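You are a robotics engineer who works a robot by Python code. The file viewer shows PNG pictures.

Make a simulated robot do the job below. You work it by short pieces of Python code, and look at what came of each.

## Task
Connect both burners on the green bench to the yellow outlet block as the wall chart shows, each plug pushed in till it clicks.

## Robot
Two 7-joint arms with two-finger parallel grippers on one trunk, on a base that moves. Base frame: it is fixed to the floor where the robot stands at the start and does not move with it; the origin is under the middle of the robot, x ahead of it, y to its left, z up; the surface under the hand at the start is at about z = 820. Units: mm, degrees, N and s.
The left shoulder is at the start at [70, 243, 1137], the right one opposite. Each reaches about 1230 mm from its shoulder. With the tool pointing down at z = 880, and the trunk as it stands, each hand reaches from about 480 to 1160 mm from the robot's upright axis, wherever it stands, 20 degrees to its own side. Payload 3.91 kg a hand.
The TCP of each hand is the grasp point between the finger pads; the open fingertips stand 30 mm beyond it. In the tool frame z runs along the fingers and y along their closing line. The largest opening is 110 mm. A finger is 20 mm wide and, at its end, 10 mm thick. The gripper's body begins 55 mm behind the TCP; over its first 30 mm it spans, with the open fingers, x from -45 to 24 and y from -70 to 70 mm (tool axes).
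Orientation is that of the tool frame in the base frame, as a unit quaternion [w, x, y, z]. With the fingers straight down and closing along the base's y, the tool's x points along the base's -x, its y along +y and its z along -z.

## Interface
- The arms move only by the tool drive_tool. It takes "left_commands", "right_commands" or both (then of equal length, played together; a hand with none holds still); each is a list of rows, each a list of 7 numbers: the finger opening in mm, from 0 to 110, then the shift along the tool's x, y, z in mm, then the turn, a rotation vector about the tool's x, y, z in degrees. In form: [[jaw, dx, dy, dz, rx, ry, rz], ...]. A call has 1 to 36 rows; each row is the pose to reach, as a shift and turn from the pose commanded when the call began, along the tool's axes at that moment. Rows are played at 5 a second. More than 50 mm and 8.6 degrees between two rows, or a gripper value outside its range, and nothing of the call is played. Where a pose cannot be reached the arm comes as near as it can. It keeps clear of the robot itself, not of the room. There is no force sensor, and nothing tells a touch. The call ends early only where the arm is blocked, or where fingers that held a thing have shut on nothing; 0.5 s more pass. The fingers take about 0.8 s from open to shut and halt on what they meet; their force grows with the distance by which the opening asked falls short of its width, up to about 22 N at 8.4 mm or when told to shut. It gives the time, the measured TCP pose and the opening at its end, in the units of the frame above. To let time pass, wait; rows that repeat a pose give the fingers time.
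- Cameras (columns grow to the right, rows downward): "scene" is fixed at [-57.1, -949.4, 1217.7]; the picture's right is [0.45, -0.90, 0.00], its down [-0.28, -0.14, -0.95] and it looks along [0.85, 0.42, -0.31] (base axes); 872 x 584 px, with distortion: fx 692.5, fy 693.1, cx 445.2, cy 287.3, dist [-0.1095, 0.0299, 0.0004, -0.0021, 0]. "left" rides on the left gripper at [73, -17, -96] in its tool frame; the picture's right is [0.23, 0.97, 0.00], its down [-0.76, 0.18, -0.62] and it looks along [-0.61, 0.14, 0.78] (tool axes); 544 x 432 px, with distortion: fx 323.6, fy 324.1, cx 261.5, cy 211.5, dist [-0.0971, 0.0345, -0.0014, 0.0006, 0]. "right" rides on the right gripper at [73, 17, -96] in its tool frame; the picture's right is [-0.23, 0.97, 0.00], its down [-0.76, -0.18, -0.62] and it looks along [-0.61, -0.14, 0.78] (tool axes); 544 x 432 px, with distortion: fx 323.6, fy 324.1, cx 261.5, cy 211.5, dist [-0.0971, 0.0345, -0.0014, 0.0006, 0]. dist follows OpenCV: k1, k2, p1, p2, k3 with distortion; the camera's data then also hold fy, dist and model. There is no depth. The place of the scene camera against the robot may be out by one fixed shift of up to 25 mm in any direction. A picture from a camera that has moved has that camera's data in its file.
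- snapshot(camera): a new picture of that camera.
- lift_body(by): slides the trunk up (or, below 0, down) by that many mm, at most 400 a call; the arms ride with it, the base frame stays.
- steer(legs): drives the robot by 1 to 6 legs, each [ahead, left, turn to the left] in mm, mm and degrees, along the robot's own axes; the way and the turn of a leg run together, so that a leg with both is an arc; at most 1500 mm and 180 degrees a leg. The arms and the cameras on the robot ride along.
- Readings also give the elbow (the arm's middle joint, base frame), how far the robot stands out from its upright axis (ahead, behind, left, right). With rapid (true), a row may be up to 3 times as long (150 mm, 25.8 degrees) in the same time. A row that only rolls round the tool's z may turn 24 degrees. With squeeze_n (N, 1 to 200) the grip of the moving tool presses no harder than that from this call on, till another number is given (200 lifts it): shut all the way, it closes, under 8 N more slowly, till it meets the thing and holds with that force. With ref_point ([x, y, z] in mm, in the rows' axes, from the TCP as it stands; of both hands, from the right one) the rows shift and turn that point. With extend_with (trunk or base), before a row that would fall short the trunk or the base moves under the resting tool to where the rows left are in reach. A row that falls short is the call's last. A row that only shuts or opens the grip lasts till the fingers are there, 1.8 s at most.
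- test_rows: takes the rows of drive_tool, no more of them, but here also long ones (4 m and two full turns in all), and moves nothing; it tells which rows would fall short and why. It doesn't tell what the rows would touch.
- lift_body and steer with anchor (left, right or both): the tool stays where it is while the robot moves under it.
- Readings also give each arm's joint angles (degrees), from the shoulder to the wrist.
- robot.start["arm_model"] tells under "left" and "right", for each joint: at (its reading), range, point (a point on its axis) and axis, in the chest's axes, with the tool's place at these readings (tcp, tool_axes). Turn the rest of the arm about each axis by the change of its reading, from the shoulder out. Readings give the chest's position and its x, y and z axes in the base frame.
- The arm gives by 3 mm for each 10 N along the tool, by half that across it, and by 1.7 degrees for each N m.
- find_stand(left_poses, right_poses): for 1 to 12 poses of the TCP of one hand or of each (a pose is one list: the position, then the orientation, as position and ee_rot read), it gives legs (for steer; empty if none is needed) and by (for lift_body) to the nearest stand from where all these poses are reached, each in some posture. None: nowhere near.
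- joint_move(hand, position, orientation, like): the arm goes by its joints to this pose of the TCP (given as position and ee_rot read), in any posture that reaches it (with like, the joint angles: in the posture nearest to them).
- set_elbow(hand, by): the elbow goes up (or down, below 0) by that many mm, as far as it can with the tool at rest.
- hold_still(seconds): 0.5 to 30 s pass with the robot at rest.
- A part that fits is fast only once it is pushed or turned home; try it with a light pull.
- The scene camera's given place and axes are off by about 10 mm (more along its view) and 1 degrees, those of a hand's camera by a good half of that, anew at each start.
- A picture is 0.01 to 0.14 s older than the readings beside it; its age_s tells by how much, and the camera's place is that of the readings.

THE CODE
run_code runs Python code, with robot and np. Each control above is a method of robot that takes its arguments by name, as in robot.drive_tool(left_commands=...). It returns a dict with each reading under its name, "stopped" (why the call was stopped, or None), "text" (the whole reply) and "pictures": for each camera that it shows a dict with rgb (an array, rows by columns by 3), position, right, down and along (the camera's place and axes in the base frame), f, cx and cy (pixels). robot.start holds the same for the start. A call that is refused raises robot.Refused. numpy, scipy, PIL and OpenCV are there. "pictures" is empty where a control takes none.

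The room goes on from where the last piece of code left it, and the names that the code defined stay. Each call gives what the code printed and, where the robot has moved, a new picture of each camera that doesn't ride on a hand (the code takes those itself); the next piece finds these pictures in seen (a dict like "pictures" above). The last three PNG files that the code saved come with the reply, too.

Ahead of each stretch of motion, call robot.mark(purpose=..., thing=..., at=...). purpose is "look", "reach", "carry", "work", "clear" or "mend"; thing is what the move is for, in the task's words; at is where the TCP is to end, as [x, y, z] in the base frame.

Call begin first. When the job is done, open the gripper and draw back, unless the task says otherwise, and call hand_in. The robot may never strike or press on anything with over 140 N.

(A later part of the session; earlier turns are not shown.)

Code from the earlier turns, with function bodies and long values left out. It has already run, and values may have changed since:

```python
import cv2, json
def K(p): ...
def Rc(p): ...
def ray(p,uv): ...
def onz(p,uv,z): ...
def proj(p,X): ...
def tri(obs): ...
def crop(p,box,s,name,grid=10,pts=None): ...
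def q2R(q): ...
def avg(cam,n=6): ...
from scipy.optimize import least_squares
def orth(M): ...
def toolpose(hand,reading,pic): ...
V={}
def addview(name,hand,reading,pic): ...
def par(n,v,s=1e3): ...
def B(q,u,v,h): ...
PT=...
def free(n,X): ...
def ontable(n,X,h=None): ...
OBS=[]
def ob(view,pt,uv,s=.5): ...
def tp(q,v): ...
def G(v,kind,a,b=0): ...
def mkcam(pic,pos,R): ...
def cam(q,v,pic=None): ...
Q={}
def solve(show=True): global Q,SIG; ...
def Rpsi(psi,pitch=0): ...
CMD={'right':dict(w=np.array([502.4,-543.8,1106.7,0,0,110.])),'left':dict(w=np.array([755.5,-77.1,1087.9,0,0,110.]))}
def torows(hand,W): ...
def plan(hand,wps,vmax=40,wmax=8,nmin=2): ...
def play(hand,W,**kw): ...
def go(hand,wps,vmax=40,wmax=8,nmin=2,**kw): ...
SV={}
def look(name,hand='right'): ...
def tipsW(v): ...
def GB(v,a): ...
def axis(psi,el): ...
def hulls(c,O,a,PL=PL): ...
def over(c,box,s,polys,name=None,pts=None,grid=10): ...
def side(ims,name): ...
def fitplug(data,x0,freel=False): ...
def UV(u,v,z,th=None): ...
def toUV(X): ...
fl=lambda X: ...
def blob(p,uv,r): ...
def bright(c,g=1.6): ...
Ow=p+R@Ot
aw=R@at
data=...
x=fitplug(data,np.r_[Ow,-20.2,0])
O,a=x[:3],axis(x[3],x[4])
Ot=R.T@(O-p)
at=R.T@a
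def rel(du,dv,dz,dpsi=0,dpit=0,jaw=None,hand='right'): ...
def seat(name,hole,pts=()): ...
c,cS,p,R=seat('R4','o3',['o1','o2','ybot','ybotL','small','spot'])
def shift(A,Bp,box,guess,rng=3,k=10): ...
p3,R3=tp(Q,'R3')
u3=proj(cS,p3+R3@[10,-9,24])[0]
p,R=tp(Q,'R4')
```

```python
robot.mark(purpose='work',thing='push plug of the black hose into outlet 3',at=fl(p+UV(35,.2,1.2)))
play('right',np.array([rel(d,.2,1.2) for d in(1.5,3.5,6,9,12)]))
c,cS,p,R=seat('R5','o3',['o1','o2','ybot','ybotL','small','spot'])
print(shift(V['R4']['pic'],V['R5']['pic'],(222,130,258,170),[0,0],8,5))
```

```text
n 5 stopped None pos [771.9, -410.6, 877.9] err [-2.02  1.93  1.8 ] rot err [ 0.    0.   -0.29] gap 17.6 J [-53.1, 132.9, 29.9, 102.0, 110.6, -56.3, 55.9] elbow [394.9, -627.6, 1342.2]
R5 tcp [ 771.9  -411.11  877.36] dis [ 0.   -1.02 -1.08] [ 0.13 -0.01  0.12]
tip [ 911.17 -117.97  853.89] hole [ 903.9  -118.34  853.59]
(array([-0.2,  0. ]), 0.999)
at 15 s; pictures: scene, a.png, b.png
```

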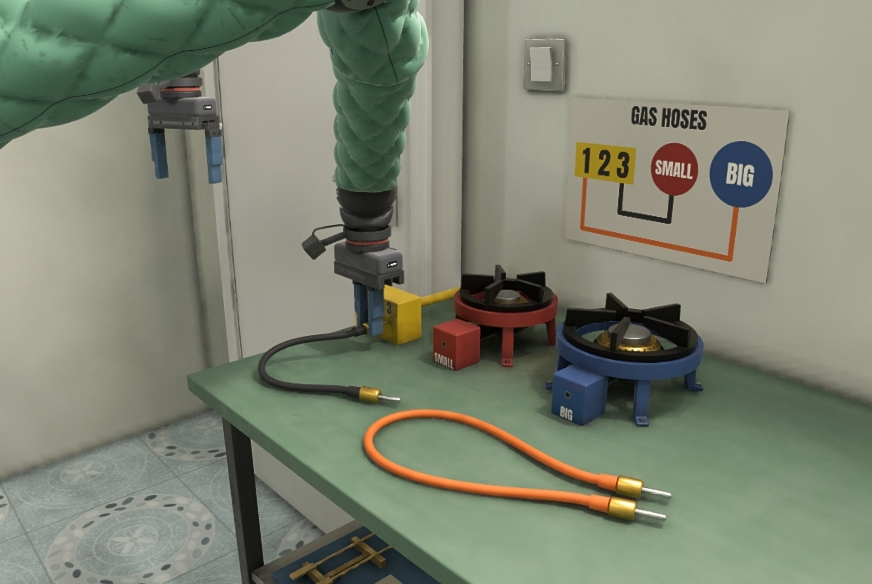

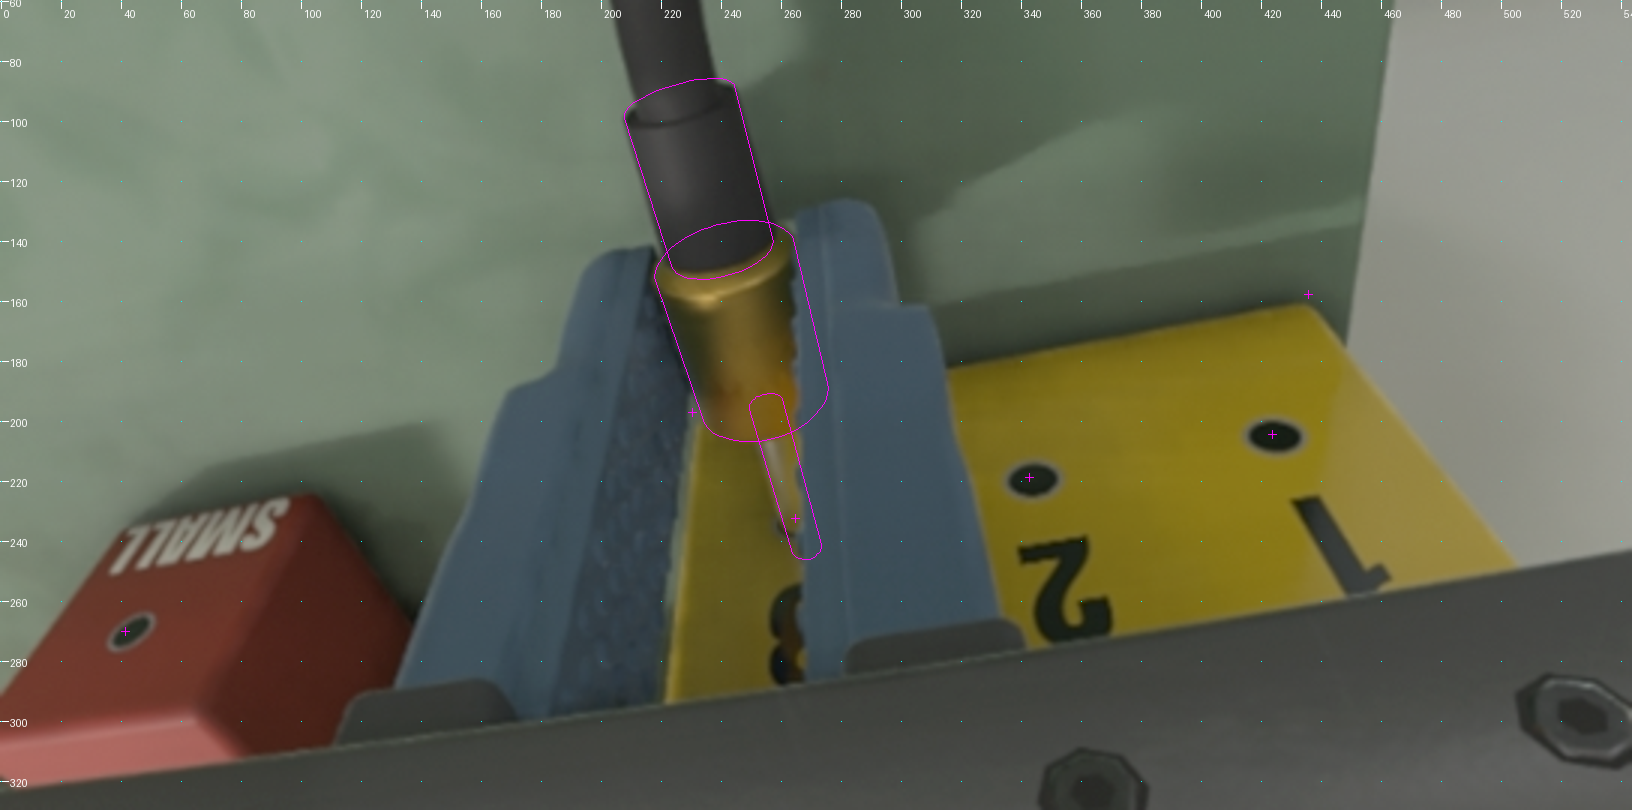

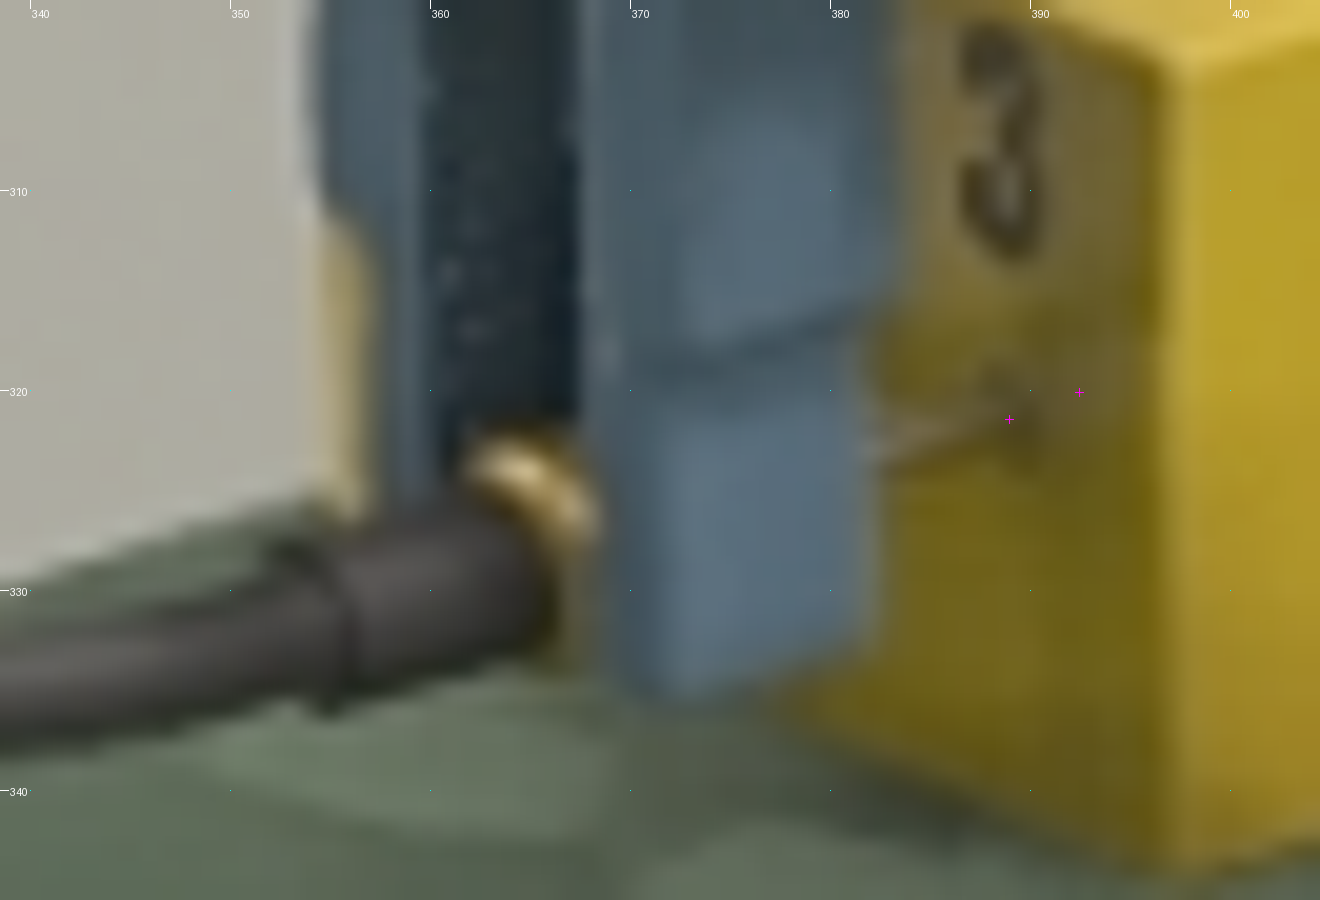

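```python
def reg(name,holes,extra=[],r=11,dz=None):
    c=cam(Q,name);obs=[(n,blob(V[name]['pic'],proj(c,PT[n](Q))[0],r)[0],.3) for n in holes]+extra
    def res(x):
        q=dict(Q);q[name+'dp']=x[:3];q[name+'dr']=x[3:];cc=cam(q,name)
        return np.concatenate([x[:3]/.6,x[3:]/.08]+[(proj(cc,PT[n](q))[0]-uv)/s for n,uv,s in obs])
    s=least_squares(res,np.zeros(6));Q[name+'dp']=s.x[:3];Q[name+'dr']=s.x[3:];p,R=tp(Q,name)
    print(name,'dp',s.x,'chi2',round(2*s.cost,1),'brass front',toUV(p+R@Ot),'cmd',toUV(CMD['right']['w'][:3]),[o[1] for o in obs]);return p,R
reg('R5',['o1','o2'])
play('right',np.array([rel(d,0,0) for d in(3,7,11,15,18.5,21.5,23.5,25,26,26)]))
c,cS,p,R=seat('R6','o3',['o1','o2','ybot','ybotL','small'])
print(shift(V['R4']['pic'],V['R6']['pic'],(222,130,258,170),[0,0],12,5));reg('R6',['o1','o2'])
```

```text
R5 dp [-0.56 -0.22 -0.18  0.    0.01 -0.  ] chi2 1.5 brass front [ 881.02 -117.95  853.68] cmd [ 869.02 -118.03  876.1 ] [array([424.48, 205.08]), array([343.89, 219.64])]
n 10 stopped None pos [792.1, -420.7, 877.3] err [-6.2   0.86  1.2 ] rot err [ 0.25  0.77 -0.18] gap 17.6 J [-55.0, 133.7, 31.2, 98.0, 112.9, -57.6, 52.8] elbow [405.9, -622.1, 1333.5]
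R6 tcp [ 792.4  -420.55  877.69] dis [0.6  0.3  0.77] [ 0.05 -0.12  0.03]
tip [ 933.36 -119.66  853.64] hole [ 903.9  -118.34  853.59]
(array([-0.8, -1. ]), 0.971)
R6 dp [ 0.06  0.86 -0.15  0.01 -0.   -0.  ] chi2 2.5 brass front [ 903.42 -118.45  853.85] cmd [ 895.02 -118.03  876.1 ] [array([430.3 , 161.66]), array([340.96, 178.61])]
at 17 s; pictures: scene, a.png, b.png
```

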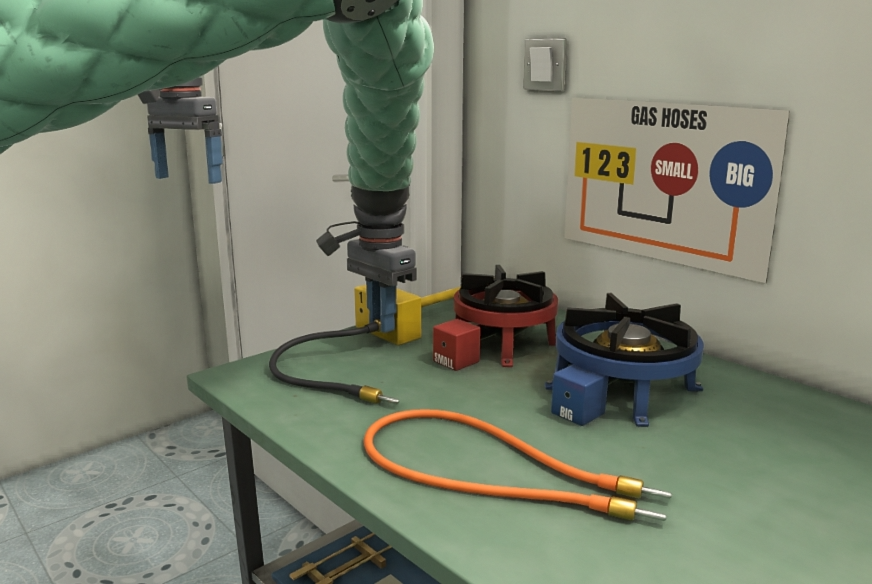

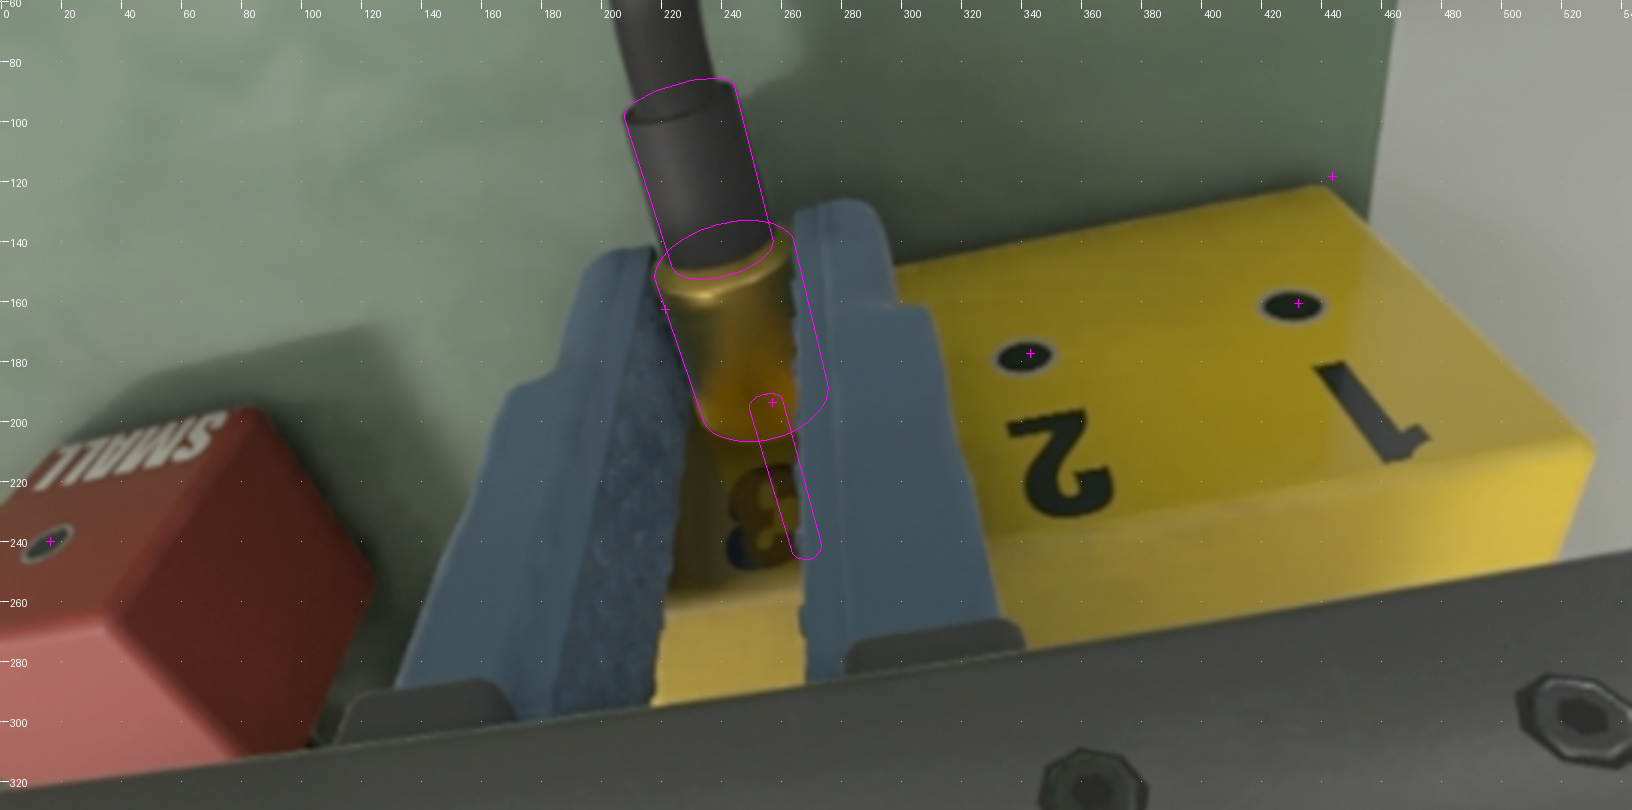

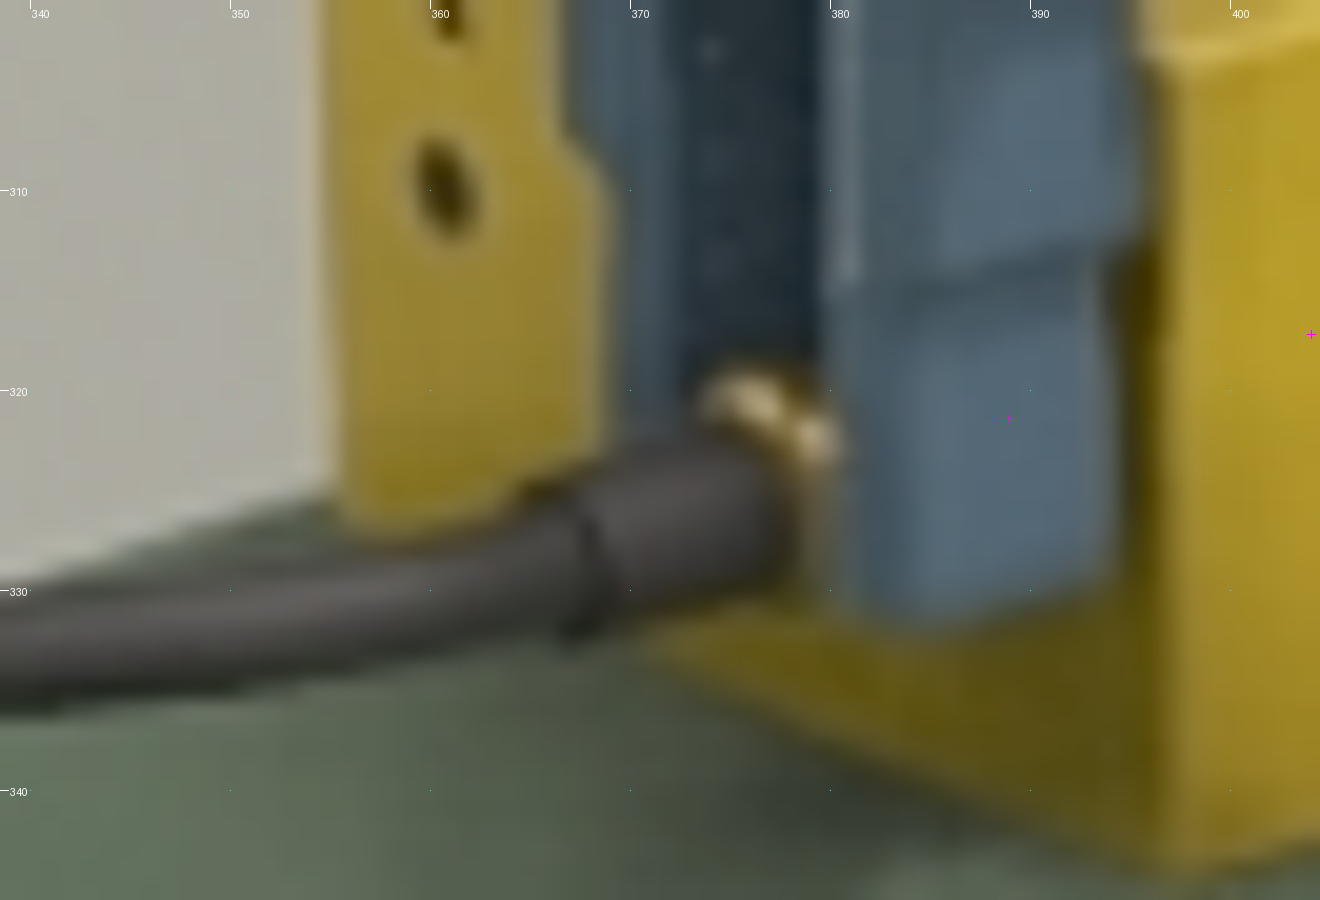

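```python
robot.mark(purpose='work',thing='light pull on the plug in outlet 3',at=fl(p+UV(-1,0,0)))
play('right',np.array([rel(d,0,0) for d in(-2.5,-5,-6.5,-6.5)]))
c,cS,p,R=seat('R7','o3',['o1','o2','ybot','ybotL','small'])
print(shift(V['R4']['pic'],V['R7']['pic'],(222,130,258,170),[0,0],12,5));reg('R7',['o1','o2'])
print(shift(SV['R6'],SV['R7'],(360,320,378,334),[0,0]))
```

```text
n 4 stopped None pos [791.9, -420.7, 877.0] err [-0.3 -1.4  0.9] rot err [ 0.13  0.09 -0.29] gap 17.6 J [-54.5, 133.5, 30.9, 98.7, 112.1, -57.0, 53.5] elbow [403.9, -621.5, 1334.5]
R7 tcp [ 792.69 -419.68  877.19] dis [1.58 2.03 0.37] [0.02 0.02 0.23]
tip [ 933.59 -118.73  853.62] hole [ 903.9  -118.34  853.59]
(array([-1., -1.]), 0.977)
R7 dp [-0.39  0.09 -0.18  0.    0.   -0.  ] chi2 0.7 brass front [ 903.49 -118.38  853.48] cmd [ 888.52 -118.03  876.1 ] [array([430.38, 161.89]), array([341.09, 178.86])]
(array([0. , 0.3]), 0.993)
at 18 s; pictures: scene, a.png, b.png
```

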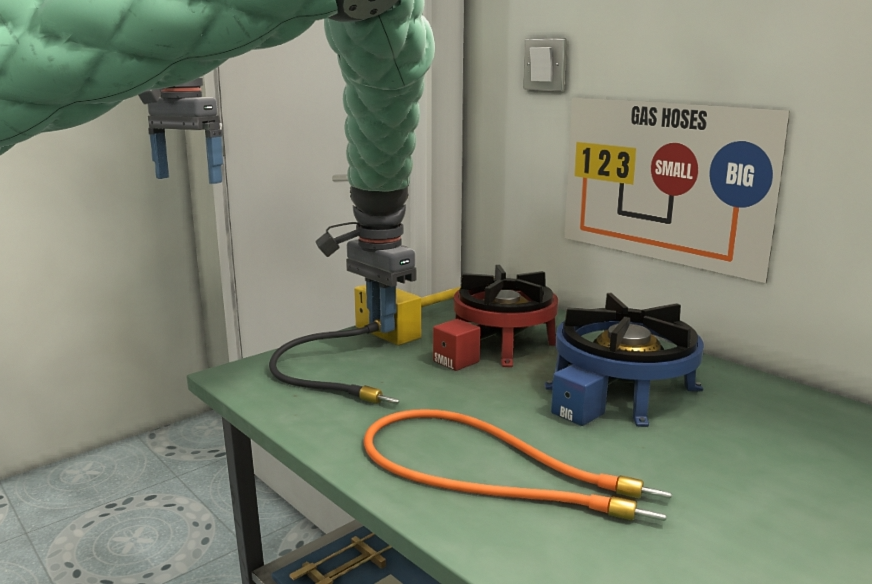

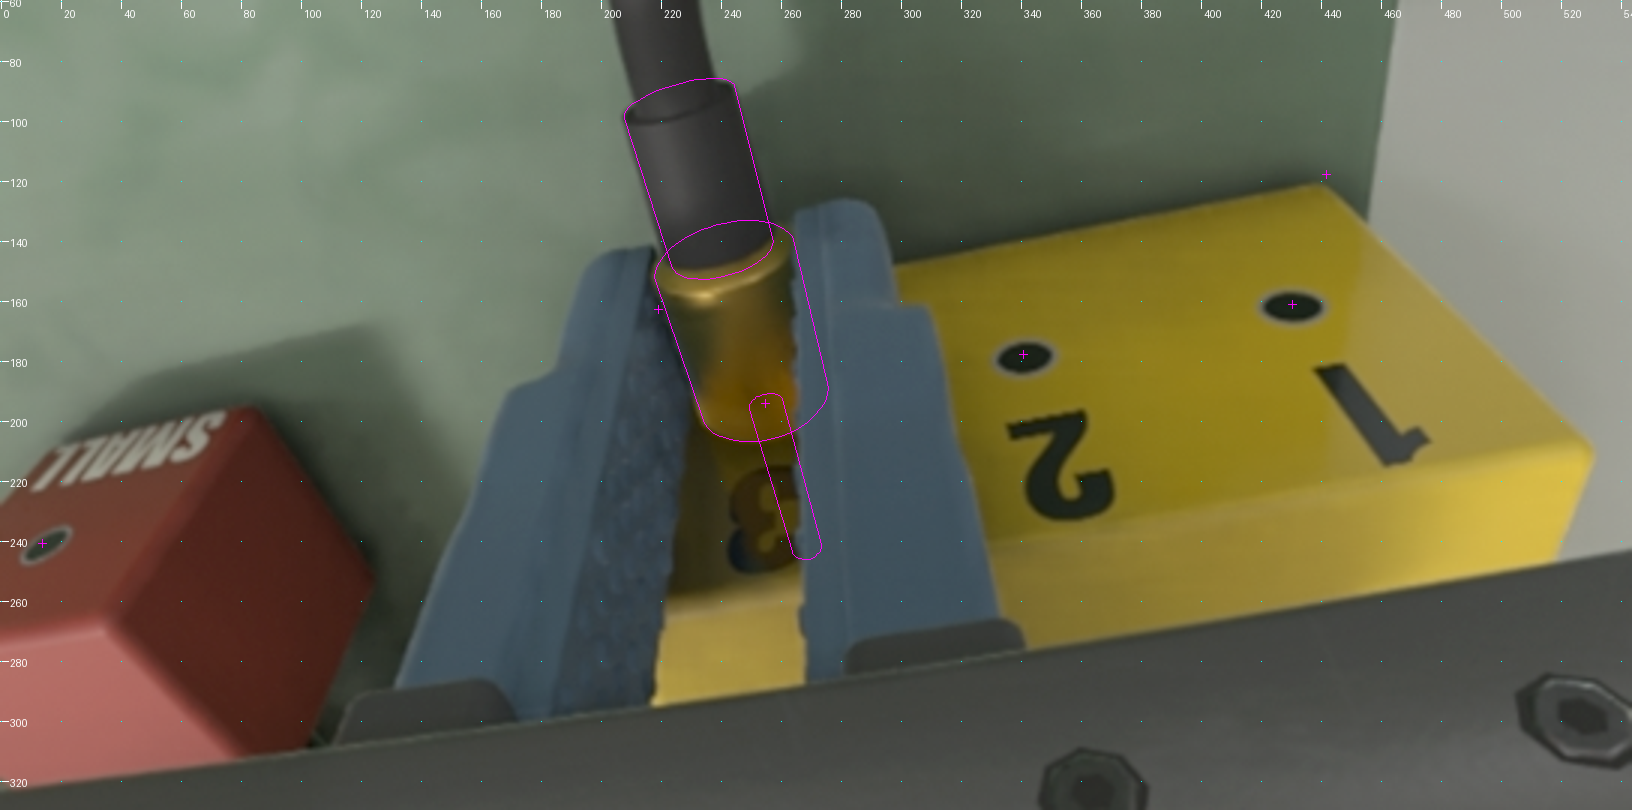

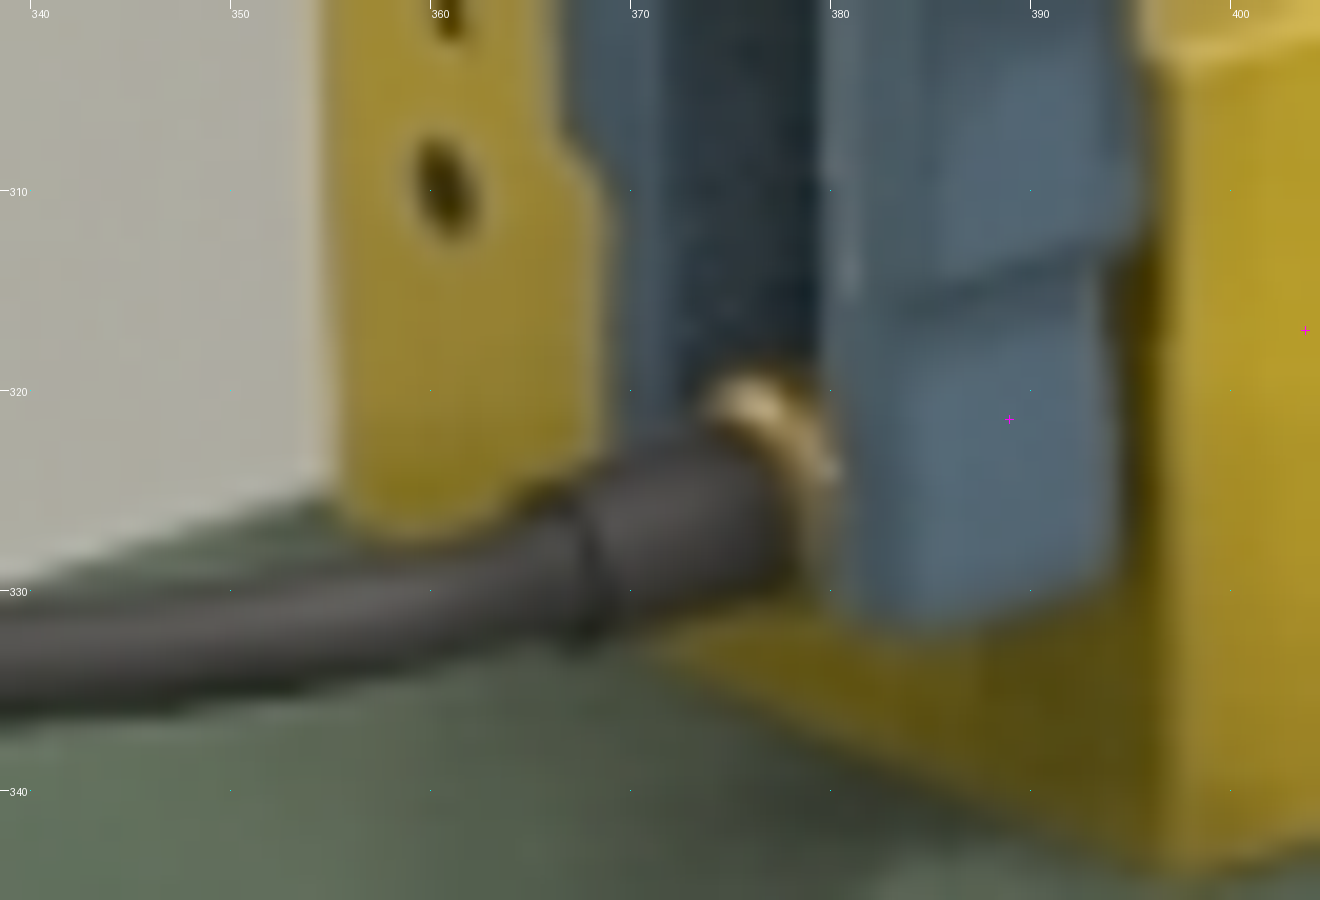

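```python
crop(SV['R7'],(335,375,415,420),16,'a.png')
zt=Q['zt']
for n,uv in dict(t=(398.5,402),f=(380.5,398),r=(362,393.8),s=(347.5,390.5)).items(): print(n,onz(cS,uv,zt+10),toUV(onz(cS,uv,zt+10)))
```

```text
t [ 618.14 -549.61  830.2 ] [ 770.56 -300.69  830.2 ]
f [ 617.33 -523.79  830.2 ] [ 760.83 -276.76  830.2 ]
r [ 616.64 -496.49  830.2 ] [ 750.7  -251.39  830.2 ]
s [ 616.07 -474.59  830.2 ] [ 742.56 -231.05  830.2 ]
at 18 s; pictures: a.png
```

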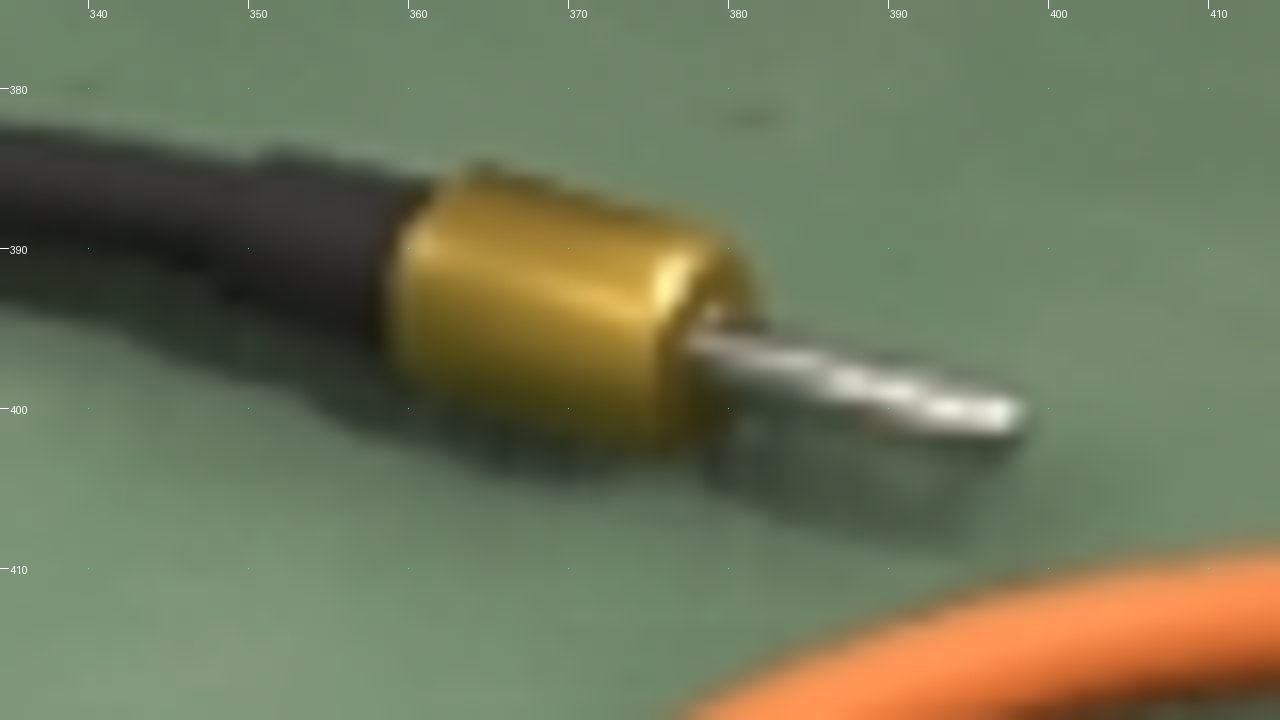

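```python
f_,t_,r_=[onz(cS,uv,zt+9.5) for uv in((378.2,395.8),(398,400.6),(362,392.3))];print(f_,t_,r_)
d=(t_-r_)/np.linalg.norm(t_-r_);psi=np.degrees(np.arctan2(d[1],d[0]));g=f_-14*d;print(psi,g)
off=np.array([-2.2,.8,1.7])
robot.mark(purpose='clear',thing='plug in outlet 3',at=fl(p))
play('right',np.array([rel(0,0,0,jaw=36)]))
robot.mark(purpose='reach',thing='other plug of the black hose',at=fl([g[0],g[1],853]))
go('right',[rel(-12,0,32),rel(-70,-70,44,-35),list(np.array([g[0],g[1],890])-off)+[psi,0,36]],vmax=30)
look('R8');c=cam(Q,'R8');cS=cam(Q,'S',SV['R8'])
side([over(c,(200,40,310,220),6,hulls(c,f_,d)),over(cS,(340,345,405,415),14,hulls(cS,f_,d),pts=proj(cS,tipsW('R8')))],'a.png')
crop(c,(0,0,544,330),3,'b.png',grid=20,pts=proj(c,[PT[n](Q) for n in('spot','spot2','big','small')]))
crop(bright(cS,1.3),(340,290,420,350),16,'c.png')
```

```text
[ 622.12 -517.44  829.7 ] [ 622.02 -546.65  829.7 ] [ 621.12 -493.59  829.7 ]
-89.03007315026349 [ 621.89 -503.44  829.7 ]
n 1 stopped None pos [790.8, -419.5, 877.6] err [-1.4 -0.2  1.5] rot err [ 0.13  0.09 -0.29] gap 35.4 J [-54.5, 133.5, 30.8, 98.9, 112.1, -57.0, 53.6] elbow [402.7, -623.1, 1334.9]
n 13 stopped None pos [623.3, -501.5, 890.4] err [-0.79  2.74  2.1 ] rot err [0.32 0.16 0.  ] gap 35.4 J [-30.2, 122.8, 6.5, 117.7, 105.7, -53.7, 122.5] elbow [252.3, -696.6, 1374.9]
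R8 tcp [ 622.   -502.03  890.75] dis [-2.61 -1.06  0.71] [ 0.03  0.04 -0.09]
at 22 s; pictures: scene, a.png, b.png, c.png
```

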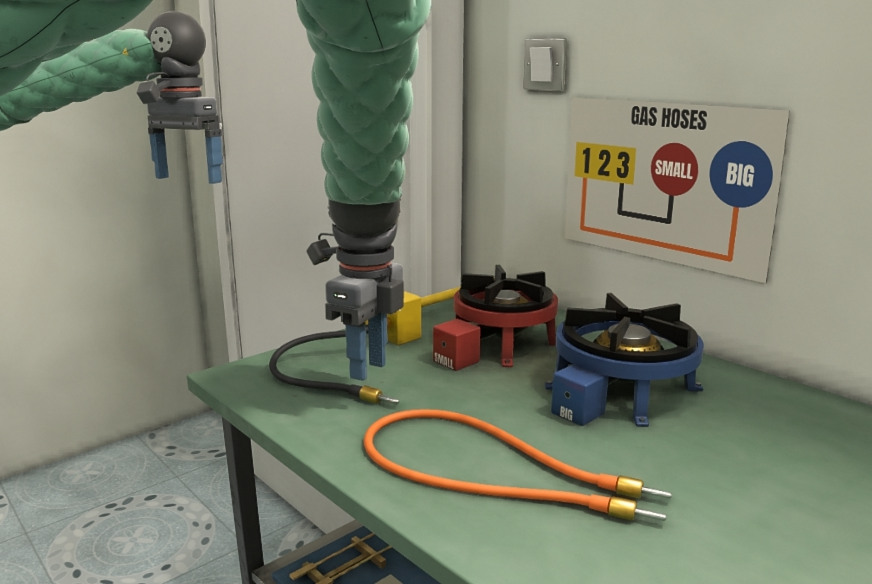

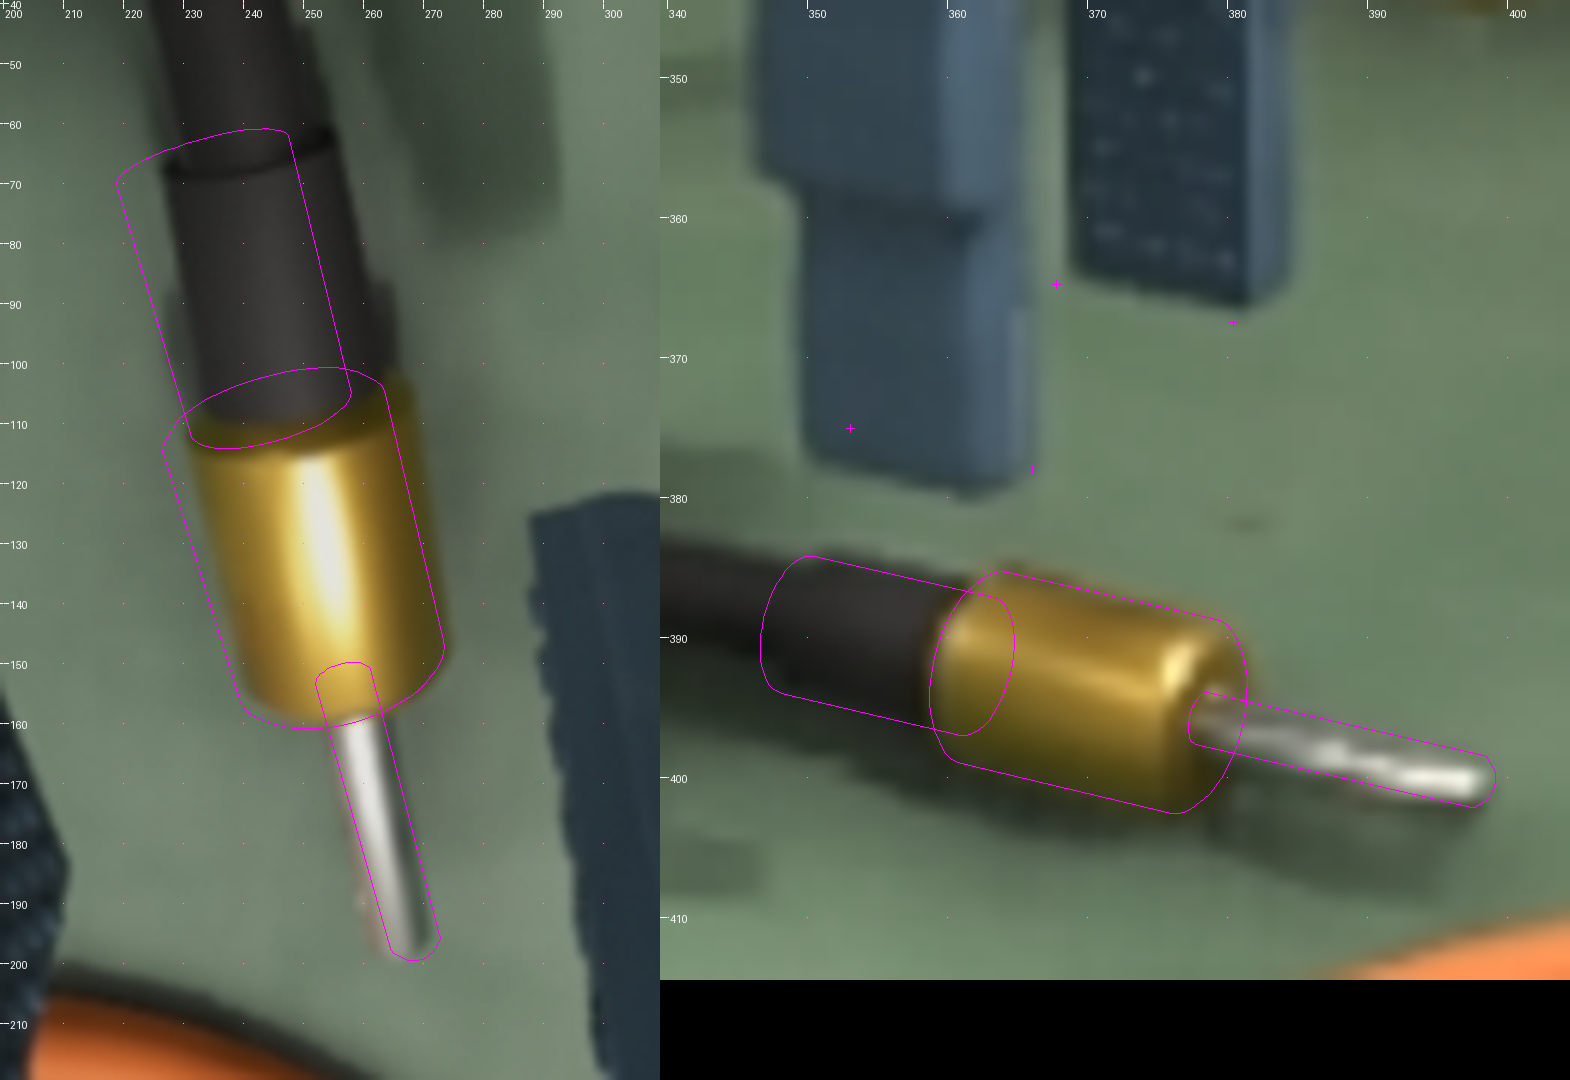

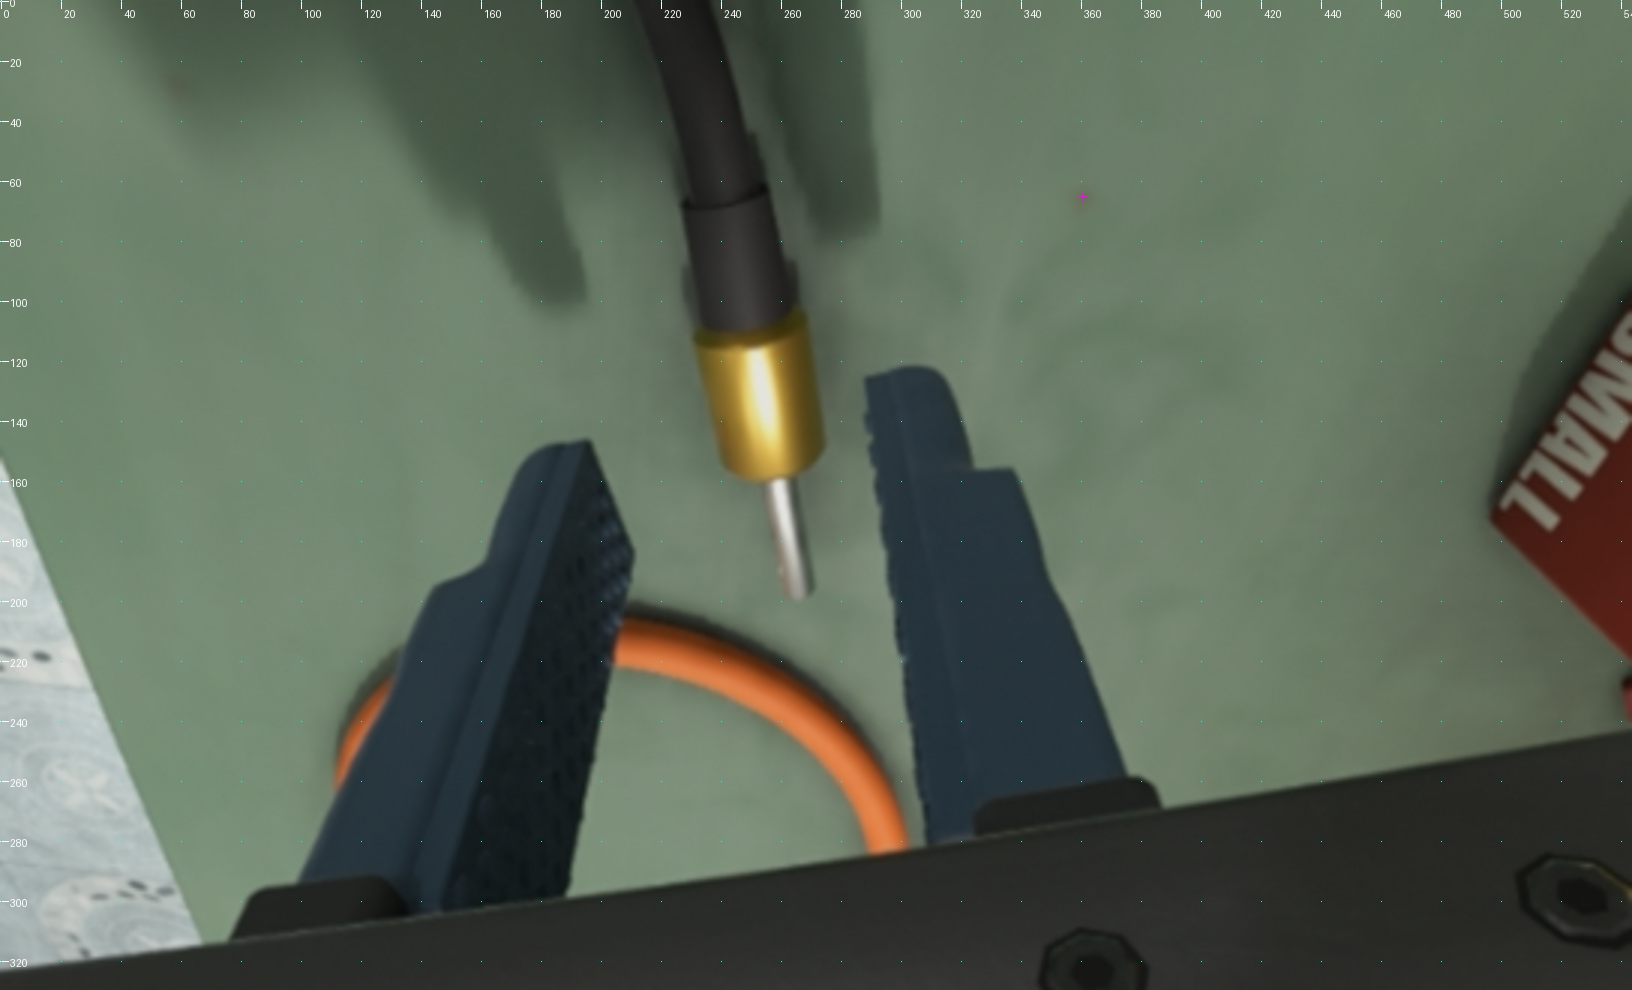

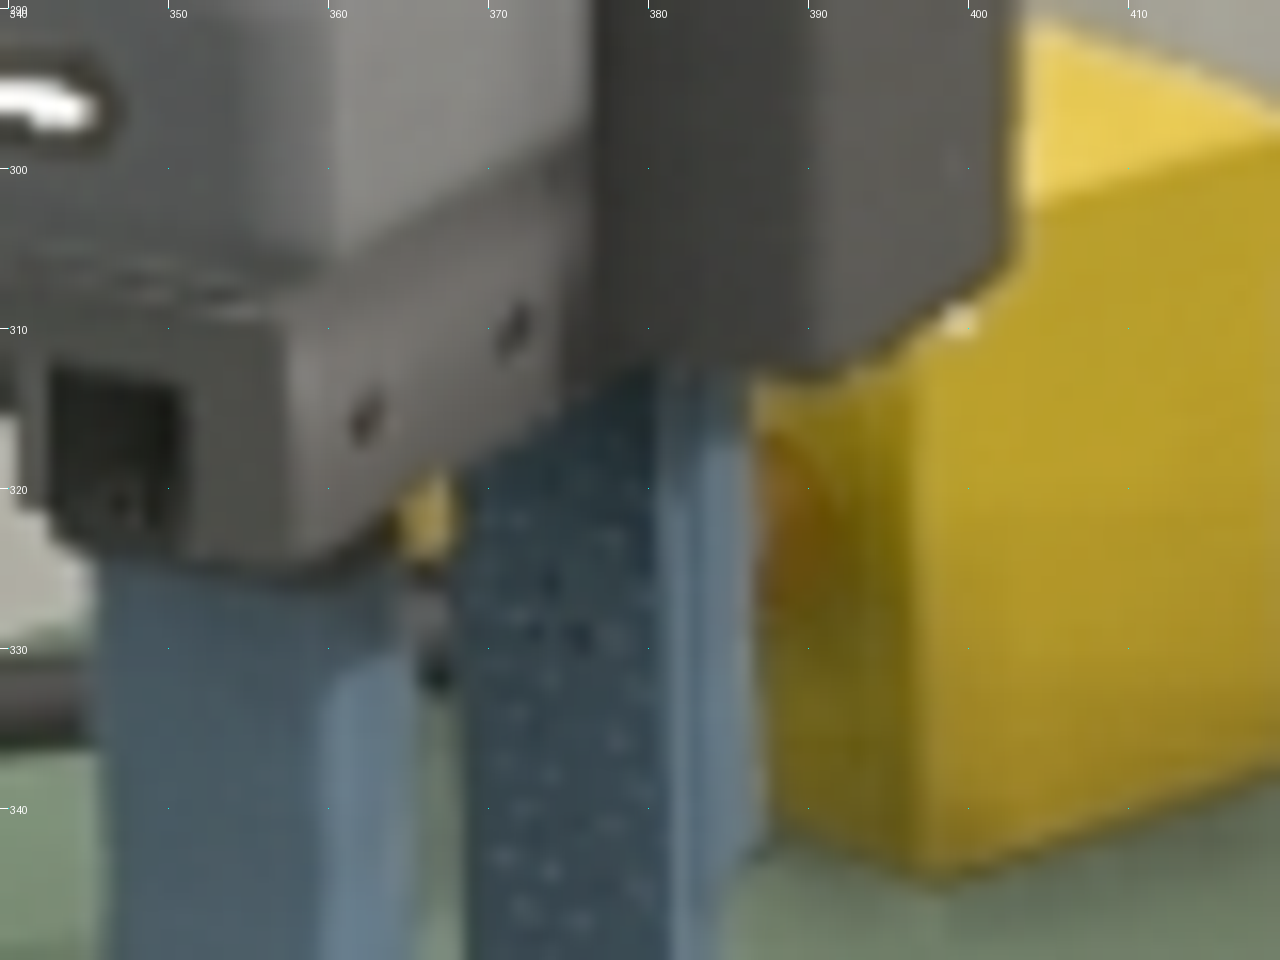

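```python
ob('R8','spot',(360.3,66),1.2);ob('R8','spot2',(58.5,27),1.5);ob('R8','sbR',(495,172),1.5)
for (a_,b_),uv in {(1,1):(368.7,364.3),(-1,1):(381.3,366.9)}.items(): ob('S',G('R8','tip',a_,b_),uv,.5)
for a_,uv in {-2:(362.3,315.6),-1:(371.6,310)}.items(): ob('S',GB('R8',a_),uv,.4)
solve(False);print(Q['R8dp'],Q['zt'])
c=cam(Q,'R8');cS=cam(Q,'S',SV['R8']);p,R=tp(Q,'R8')
data=[(c,'t',(265.8,197.5),1),(c,'f',(257.6,151.7),1),(c,'r',(249.3,106.5),1),(c,'s',(240.7,64.2),1),(cS,'t',(398,400.7),.3),(cS,'f',(378.2,395.8),.3),(cS,'r',(362,392.1),.3)]
x=fitplug(data,np.r_[f_,-90,0]);O,a=x[:3],axis(x[3],x[4])
side([over(c,(200,40,310,220),6,hulls(c,O,a)),over(cS,(340,345,405,415),14,hulls(cS,O,a),pts=proj(cS,tipsW('R8')))],'a.png')
print(p-CMD['right']['w'][:3])
```

```text
chi2 2979.222319938066 n 210
  res L0 L0tip1-1 [2.04 1.22]
  res L0 L0tip-1-1 [1.94 2.21]
  res L0 ybotL [-1.59 -2.77]
  res R0 small [0.83 0.22]
  res R0 stR [1.69 0.06]
  res R0 spot [3.42 2.12]
  res R0 spot2 [-9.11 -6.19]
  res R1 spot2 [10.8  19.93]
  res R1 spot [-1.67 -9.21]
  res R1 sbR [ 3.14 -5.55]
  res R4 sbL [-3.97  1.14]
  res R8 spot [-9.01 11.45]
  res R8 spot2 [ 17.65 -47.03]
  res R8 sbR [-8.13 10.6 ]
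  res S spot [-1.41 -3.44]
  res S spot2 [0.95 3.  ]
  res S R1scb-2 [ 0.85 -0.31]
  res S R8tip11 [-1.6  -0.13]
  res S R8tip-11 [-1.51  0.18]
[ 6.44  5.14 -1.96] 824.4811172659261
[ 629.19 -512.94  826.19  -92.74    1.51   29.71   24.02   19.51] +- [0.23 0.2  0.24 0.45 0.59 0.05 0.05 0.05] chi2 20.015917179772792
[4.35 7.35 0.49]
at 22 s; pictures: a.png
```

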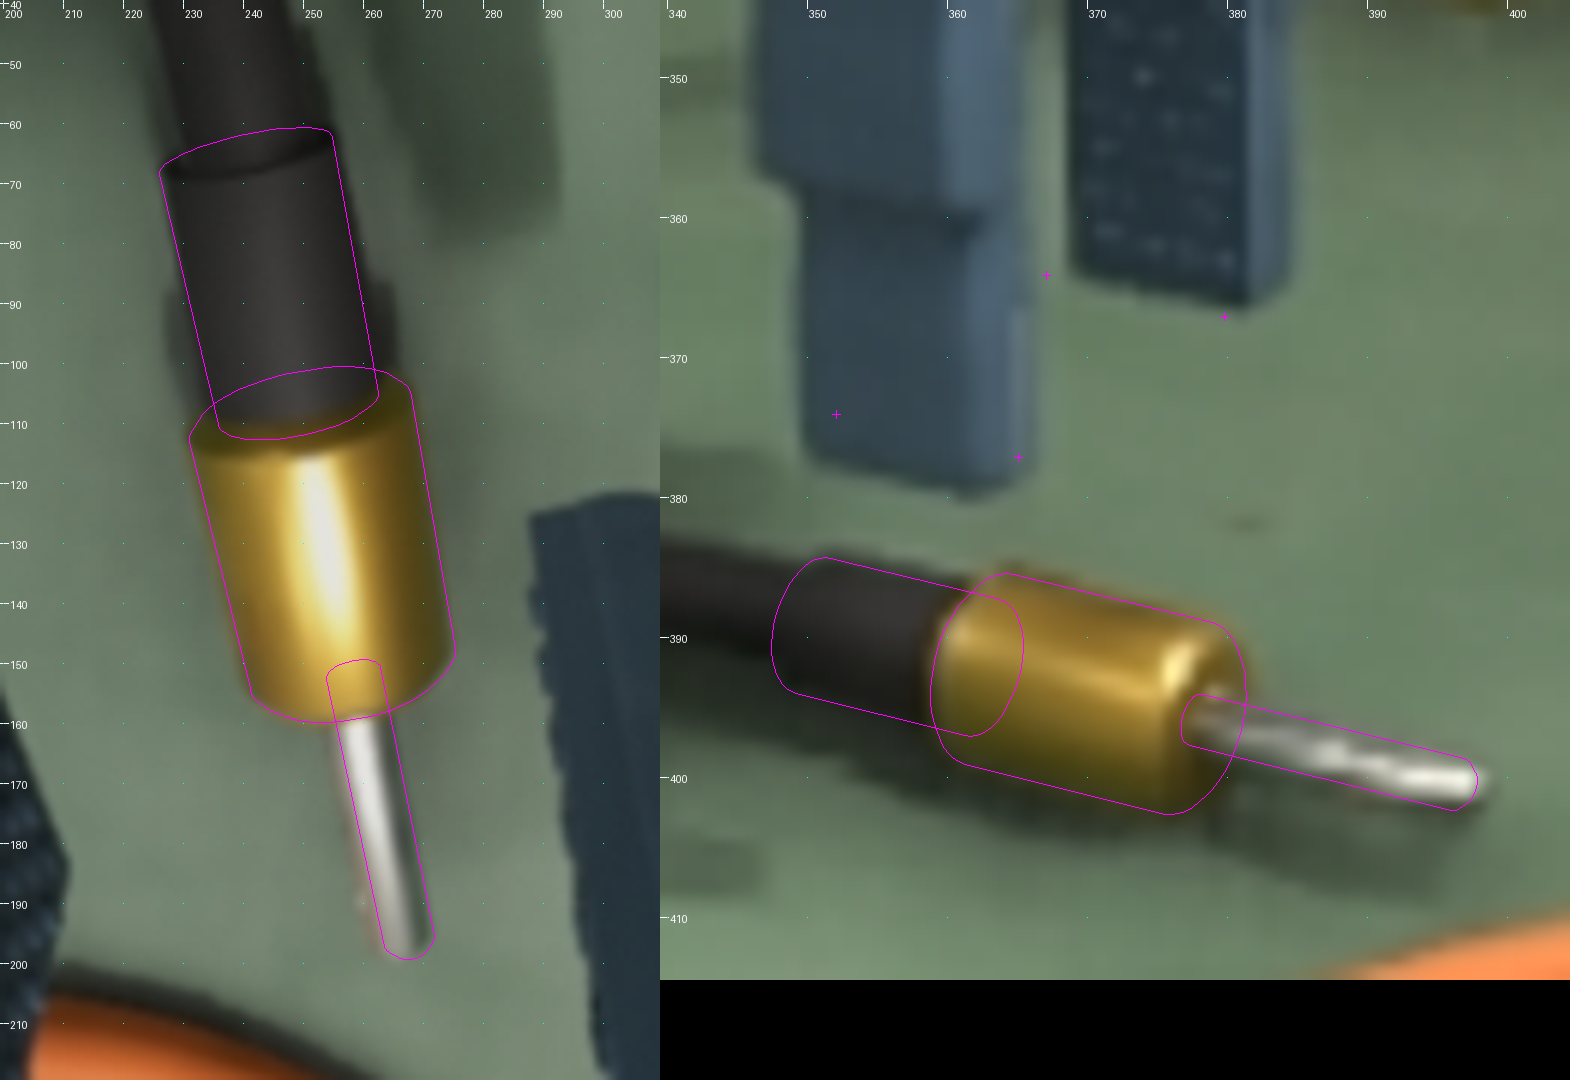

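```python
OBS[:]=[o for o in OBS if not(o[0]=='R8' and o[1]=='spot2')]
solve(False);print(Q['R8dp'],{k:np.round(Q[k],2) for k in('th','zt','hs','uy','us','ub','v2','pitch','vs','vb','rightp','rightr')})
c=cam(Q,'R8');cS=cam(Q,'S',SV['R8']);p,R=tp(Q,'R8')
data=[(c,'t',(265.8,197.5),1),(c,'f',(257.6,151.7),1),(c,'r',(249.3,106.5),1),(c,'s',(240.7,64.2),1),(cS,'t',(398,400.7),.3),(cS,'f',(378.2,395.8),.3),(cS,'r',(362,392.1),.3)]
x=fitplug(data,np.r_[f_,-90,0]);O,a=x[:3],axis(x[3],x[4])
print(p-CMD['right']['w'][:3])
```

```text
chi2 89.20157700194832 n 208
[ 0.43 -0.4   0.43] {'th': np.float64(-20.32), 'zt': np.float64(820.25), 'hs': np.float64(33.31), 'uy': np.float64(903.86), 'us': np.float64(903.74), 'ub': np.float64(903.22), 'v2': np.float64(-82.46), 'pitch': np.float64(35.93), 'vs': np.float64(-241.93), 'vb': np.float64(-461.06), 'rightp': array([-10.41,   3.46,   9.86]), 'rightr': array([-0.02, -0.62, -0.  ])}
[ 622.47 -517.29  829.42  -92.8     0.95   29.7    24.     19.49] +- [0.23 0.19 0.24 0.45 0.59 0.05 0.05 0.05] chi2 22.234678949321488
[-1.66  1.81  2.88]
at 22 s; pictures: none, as the robot has not moved
```

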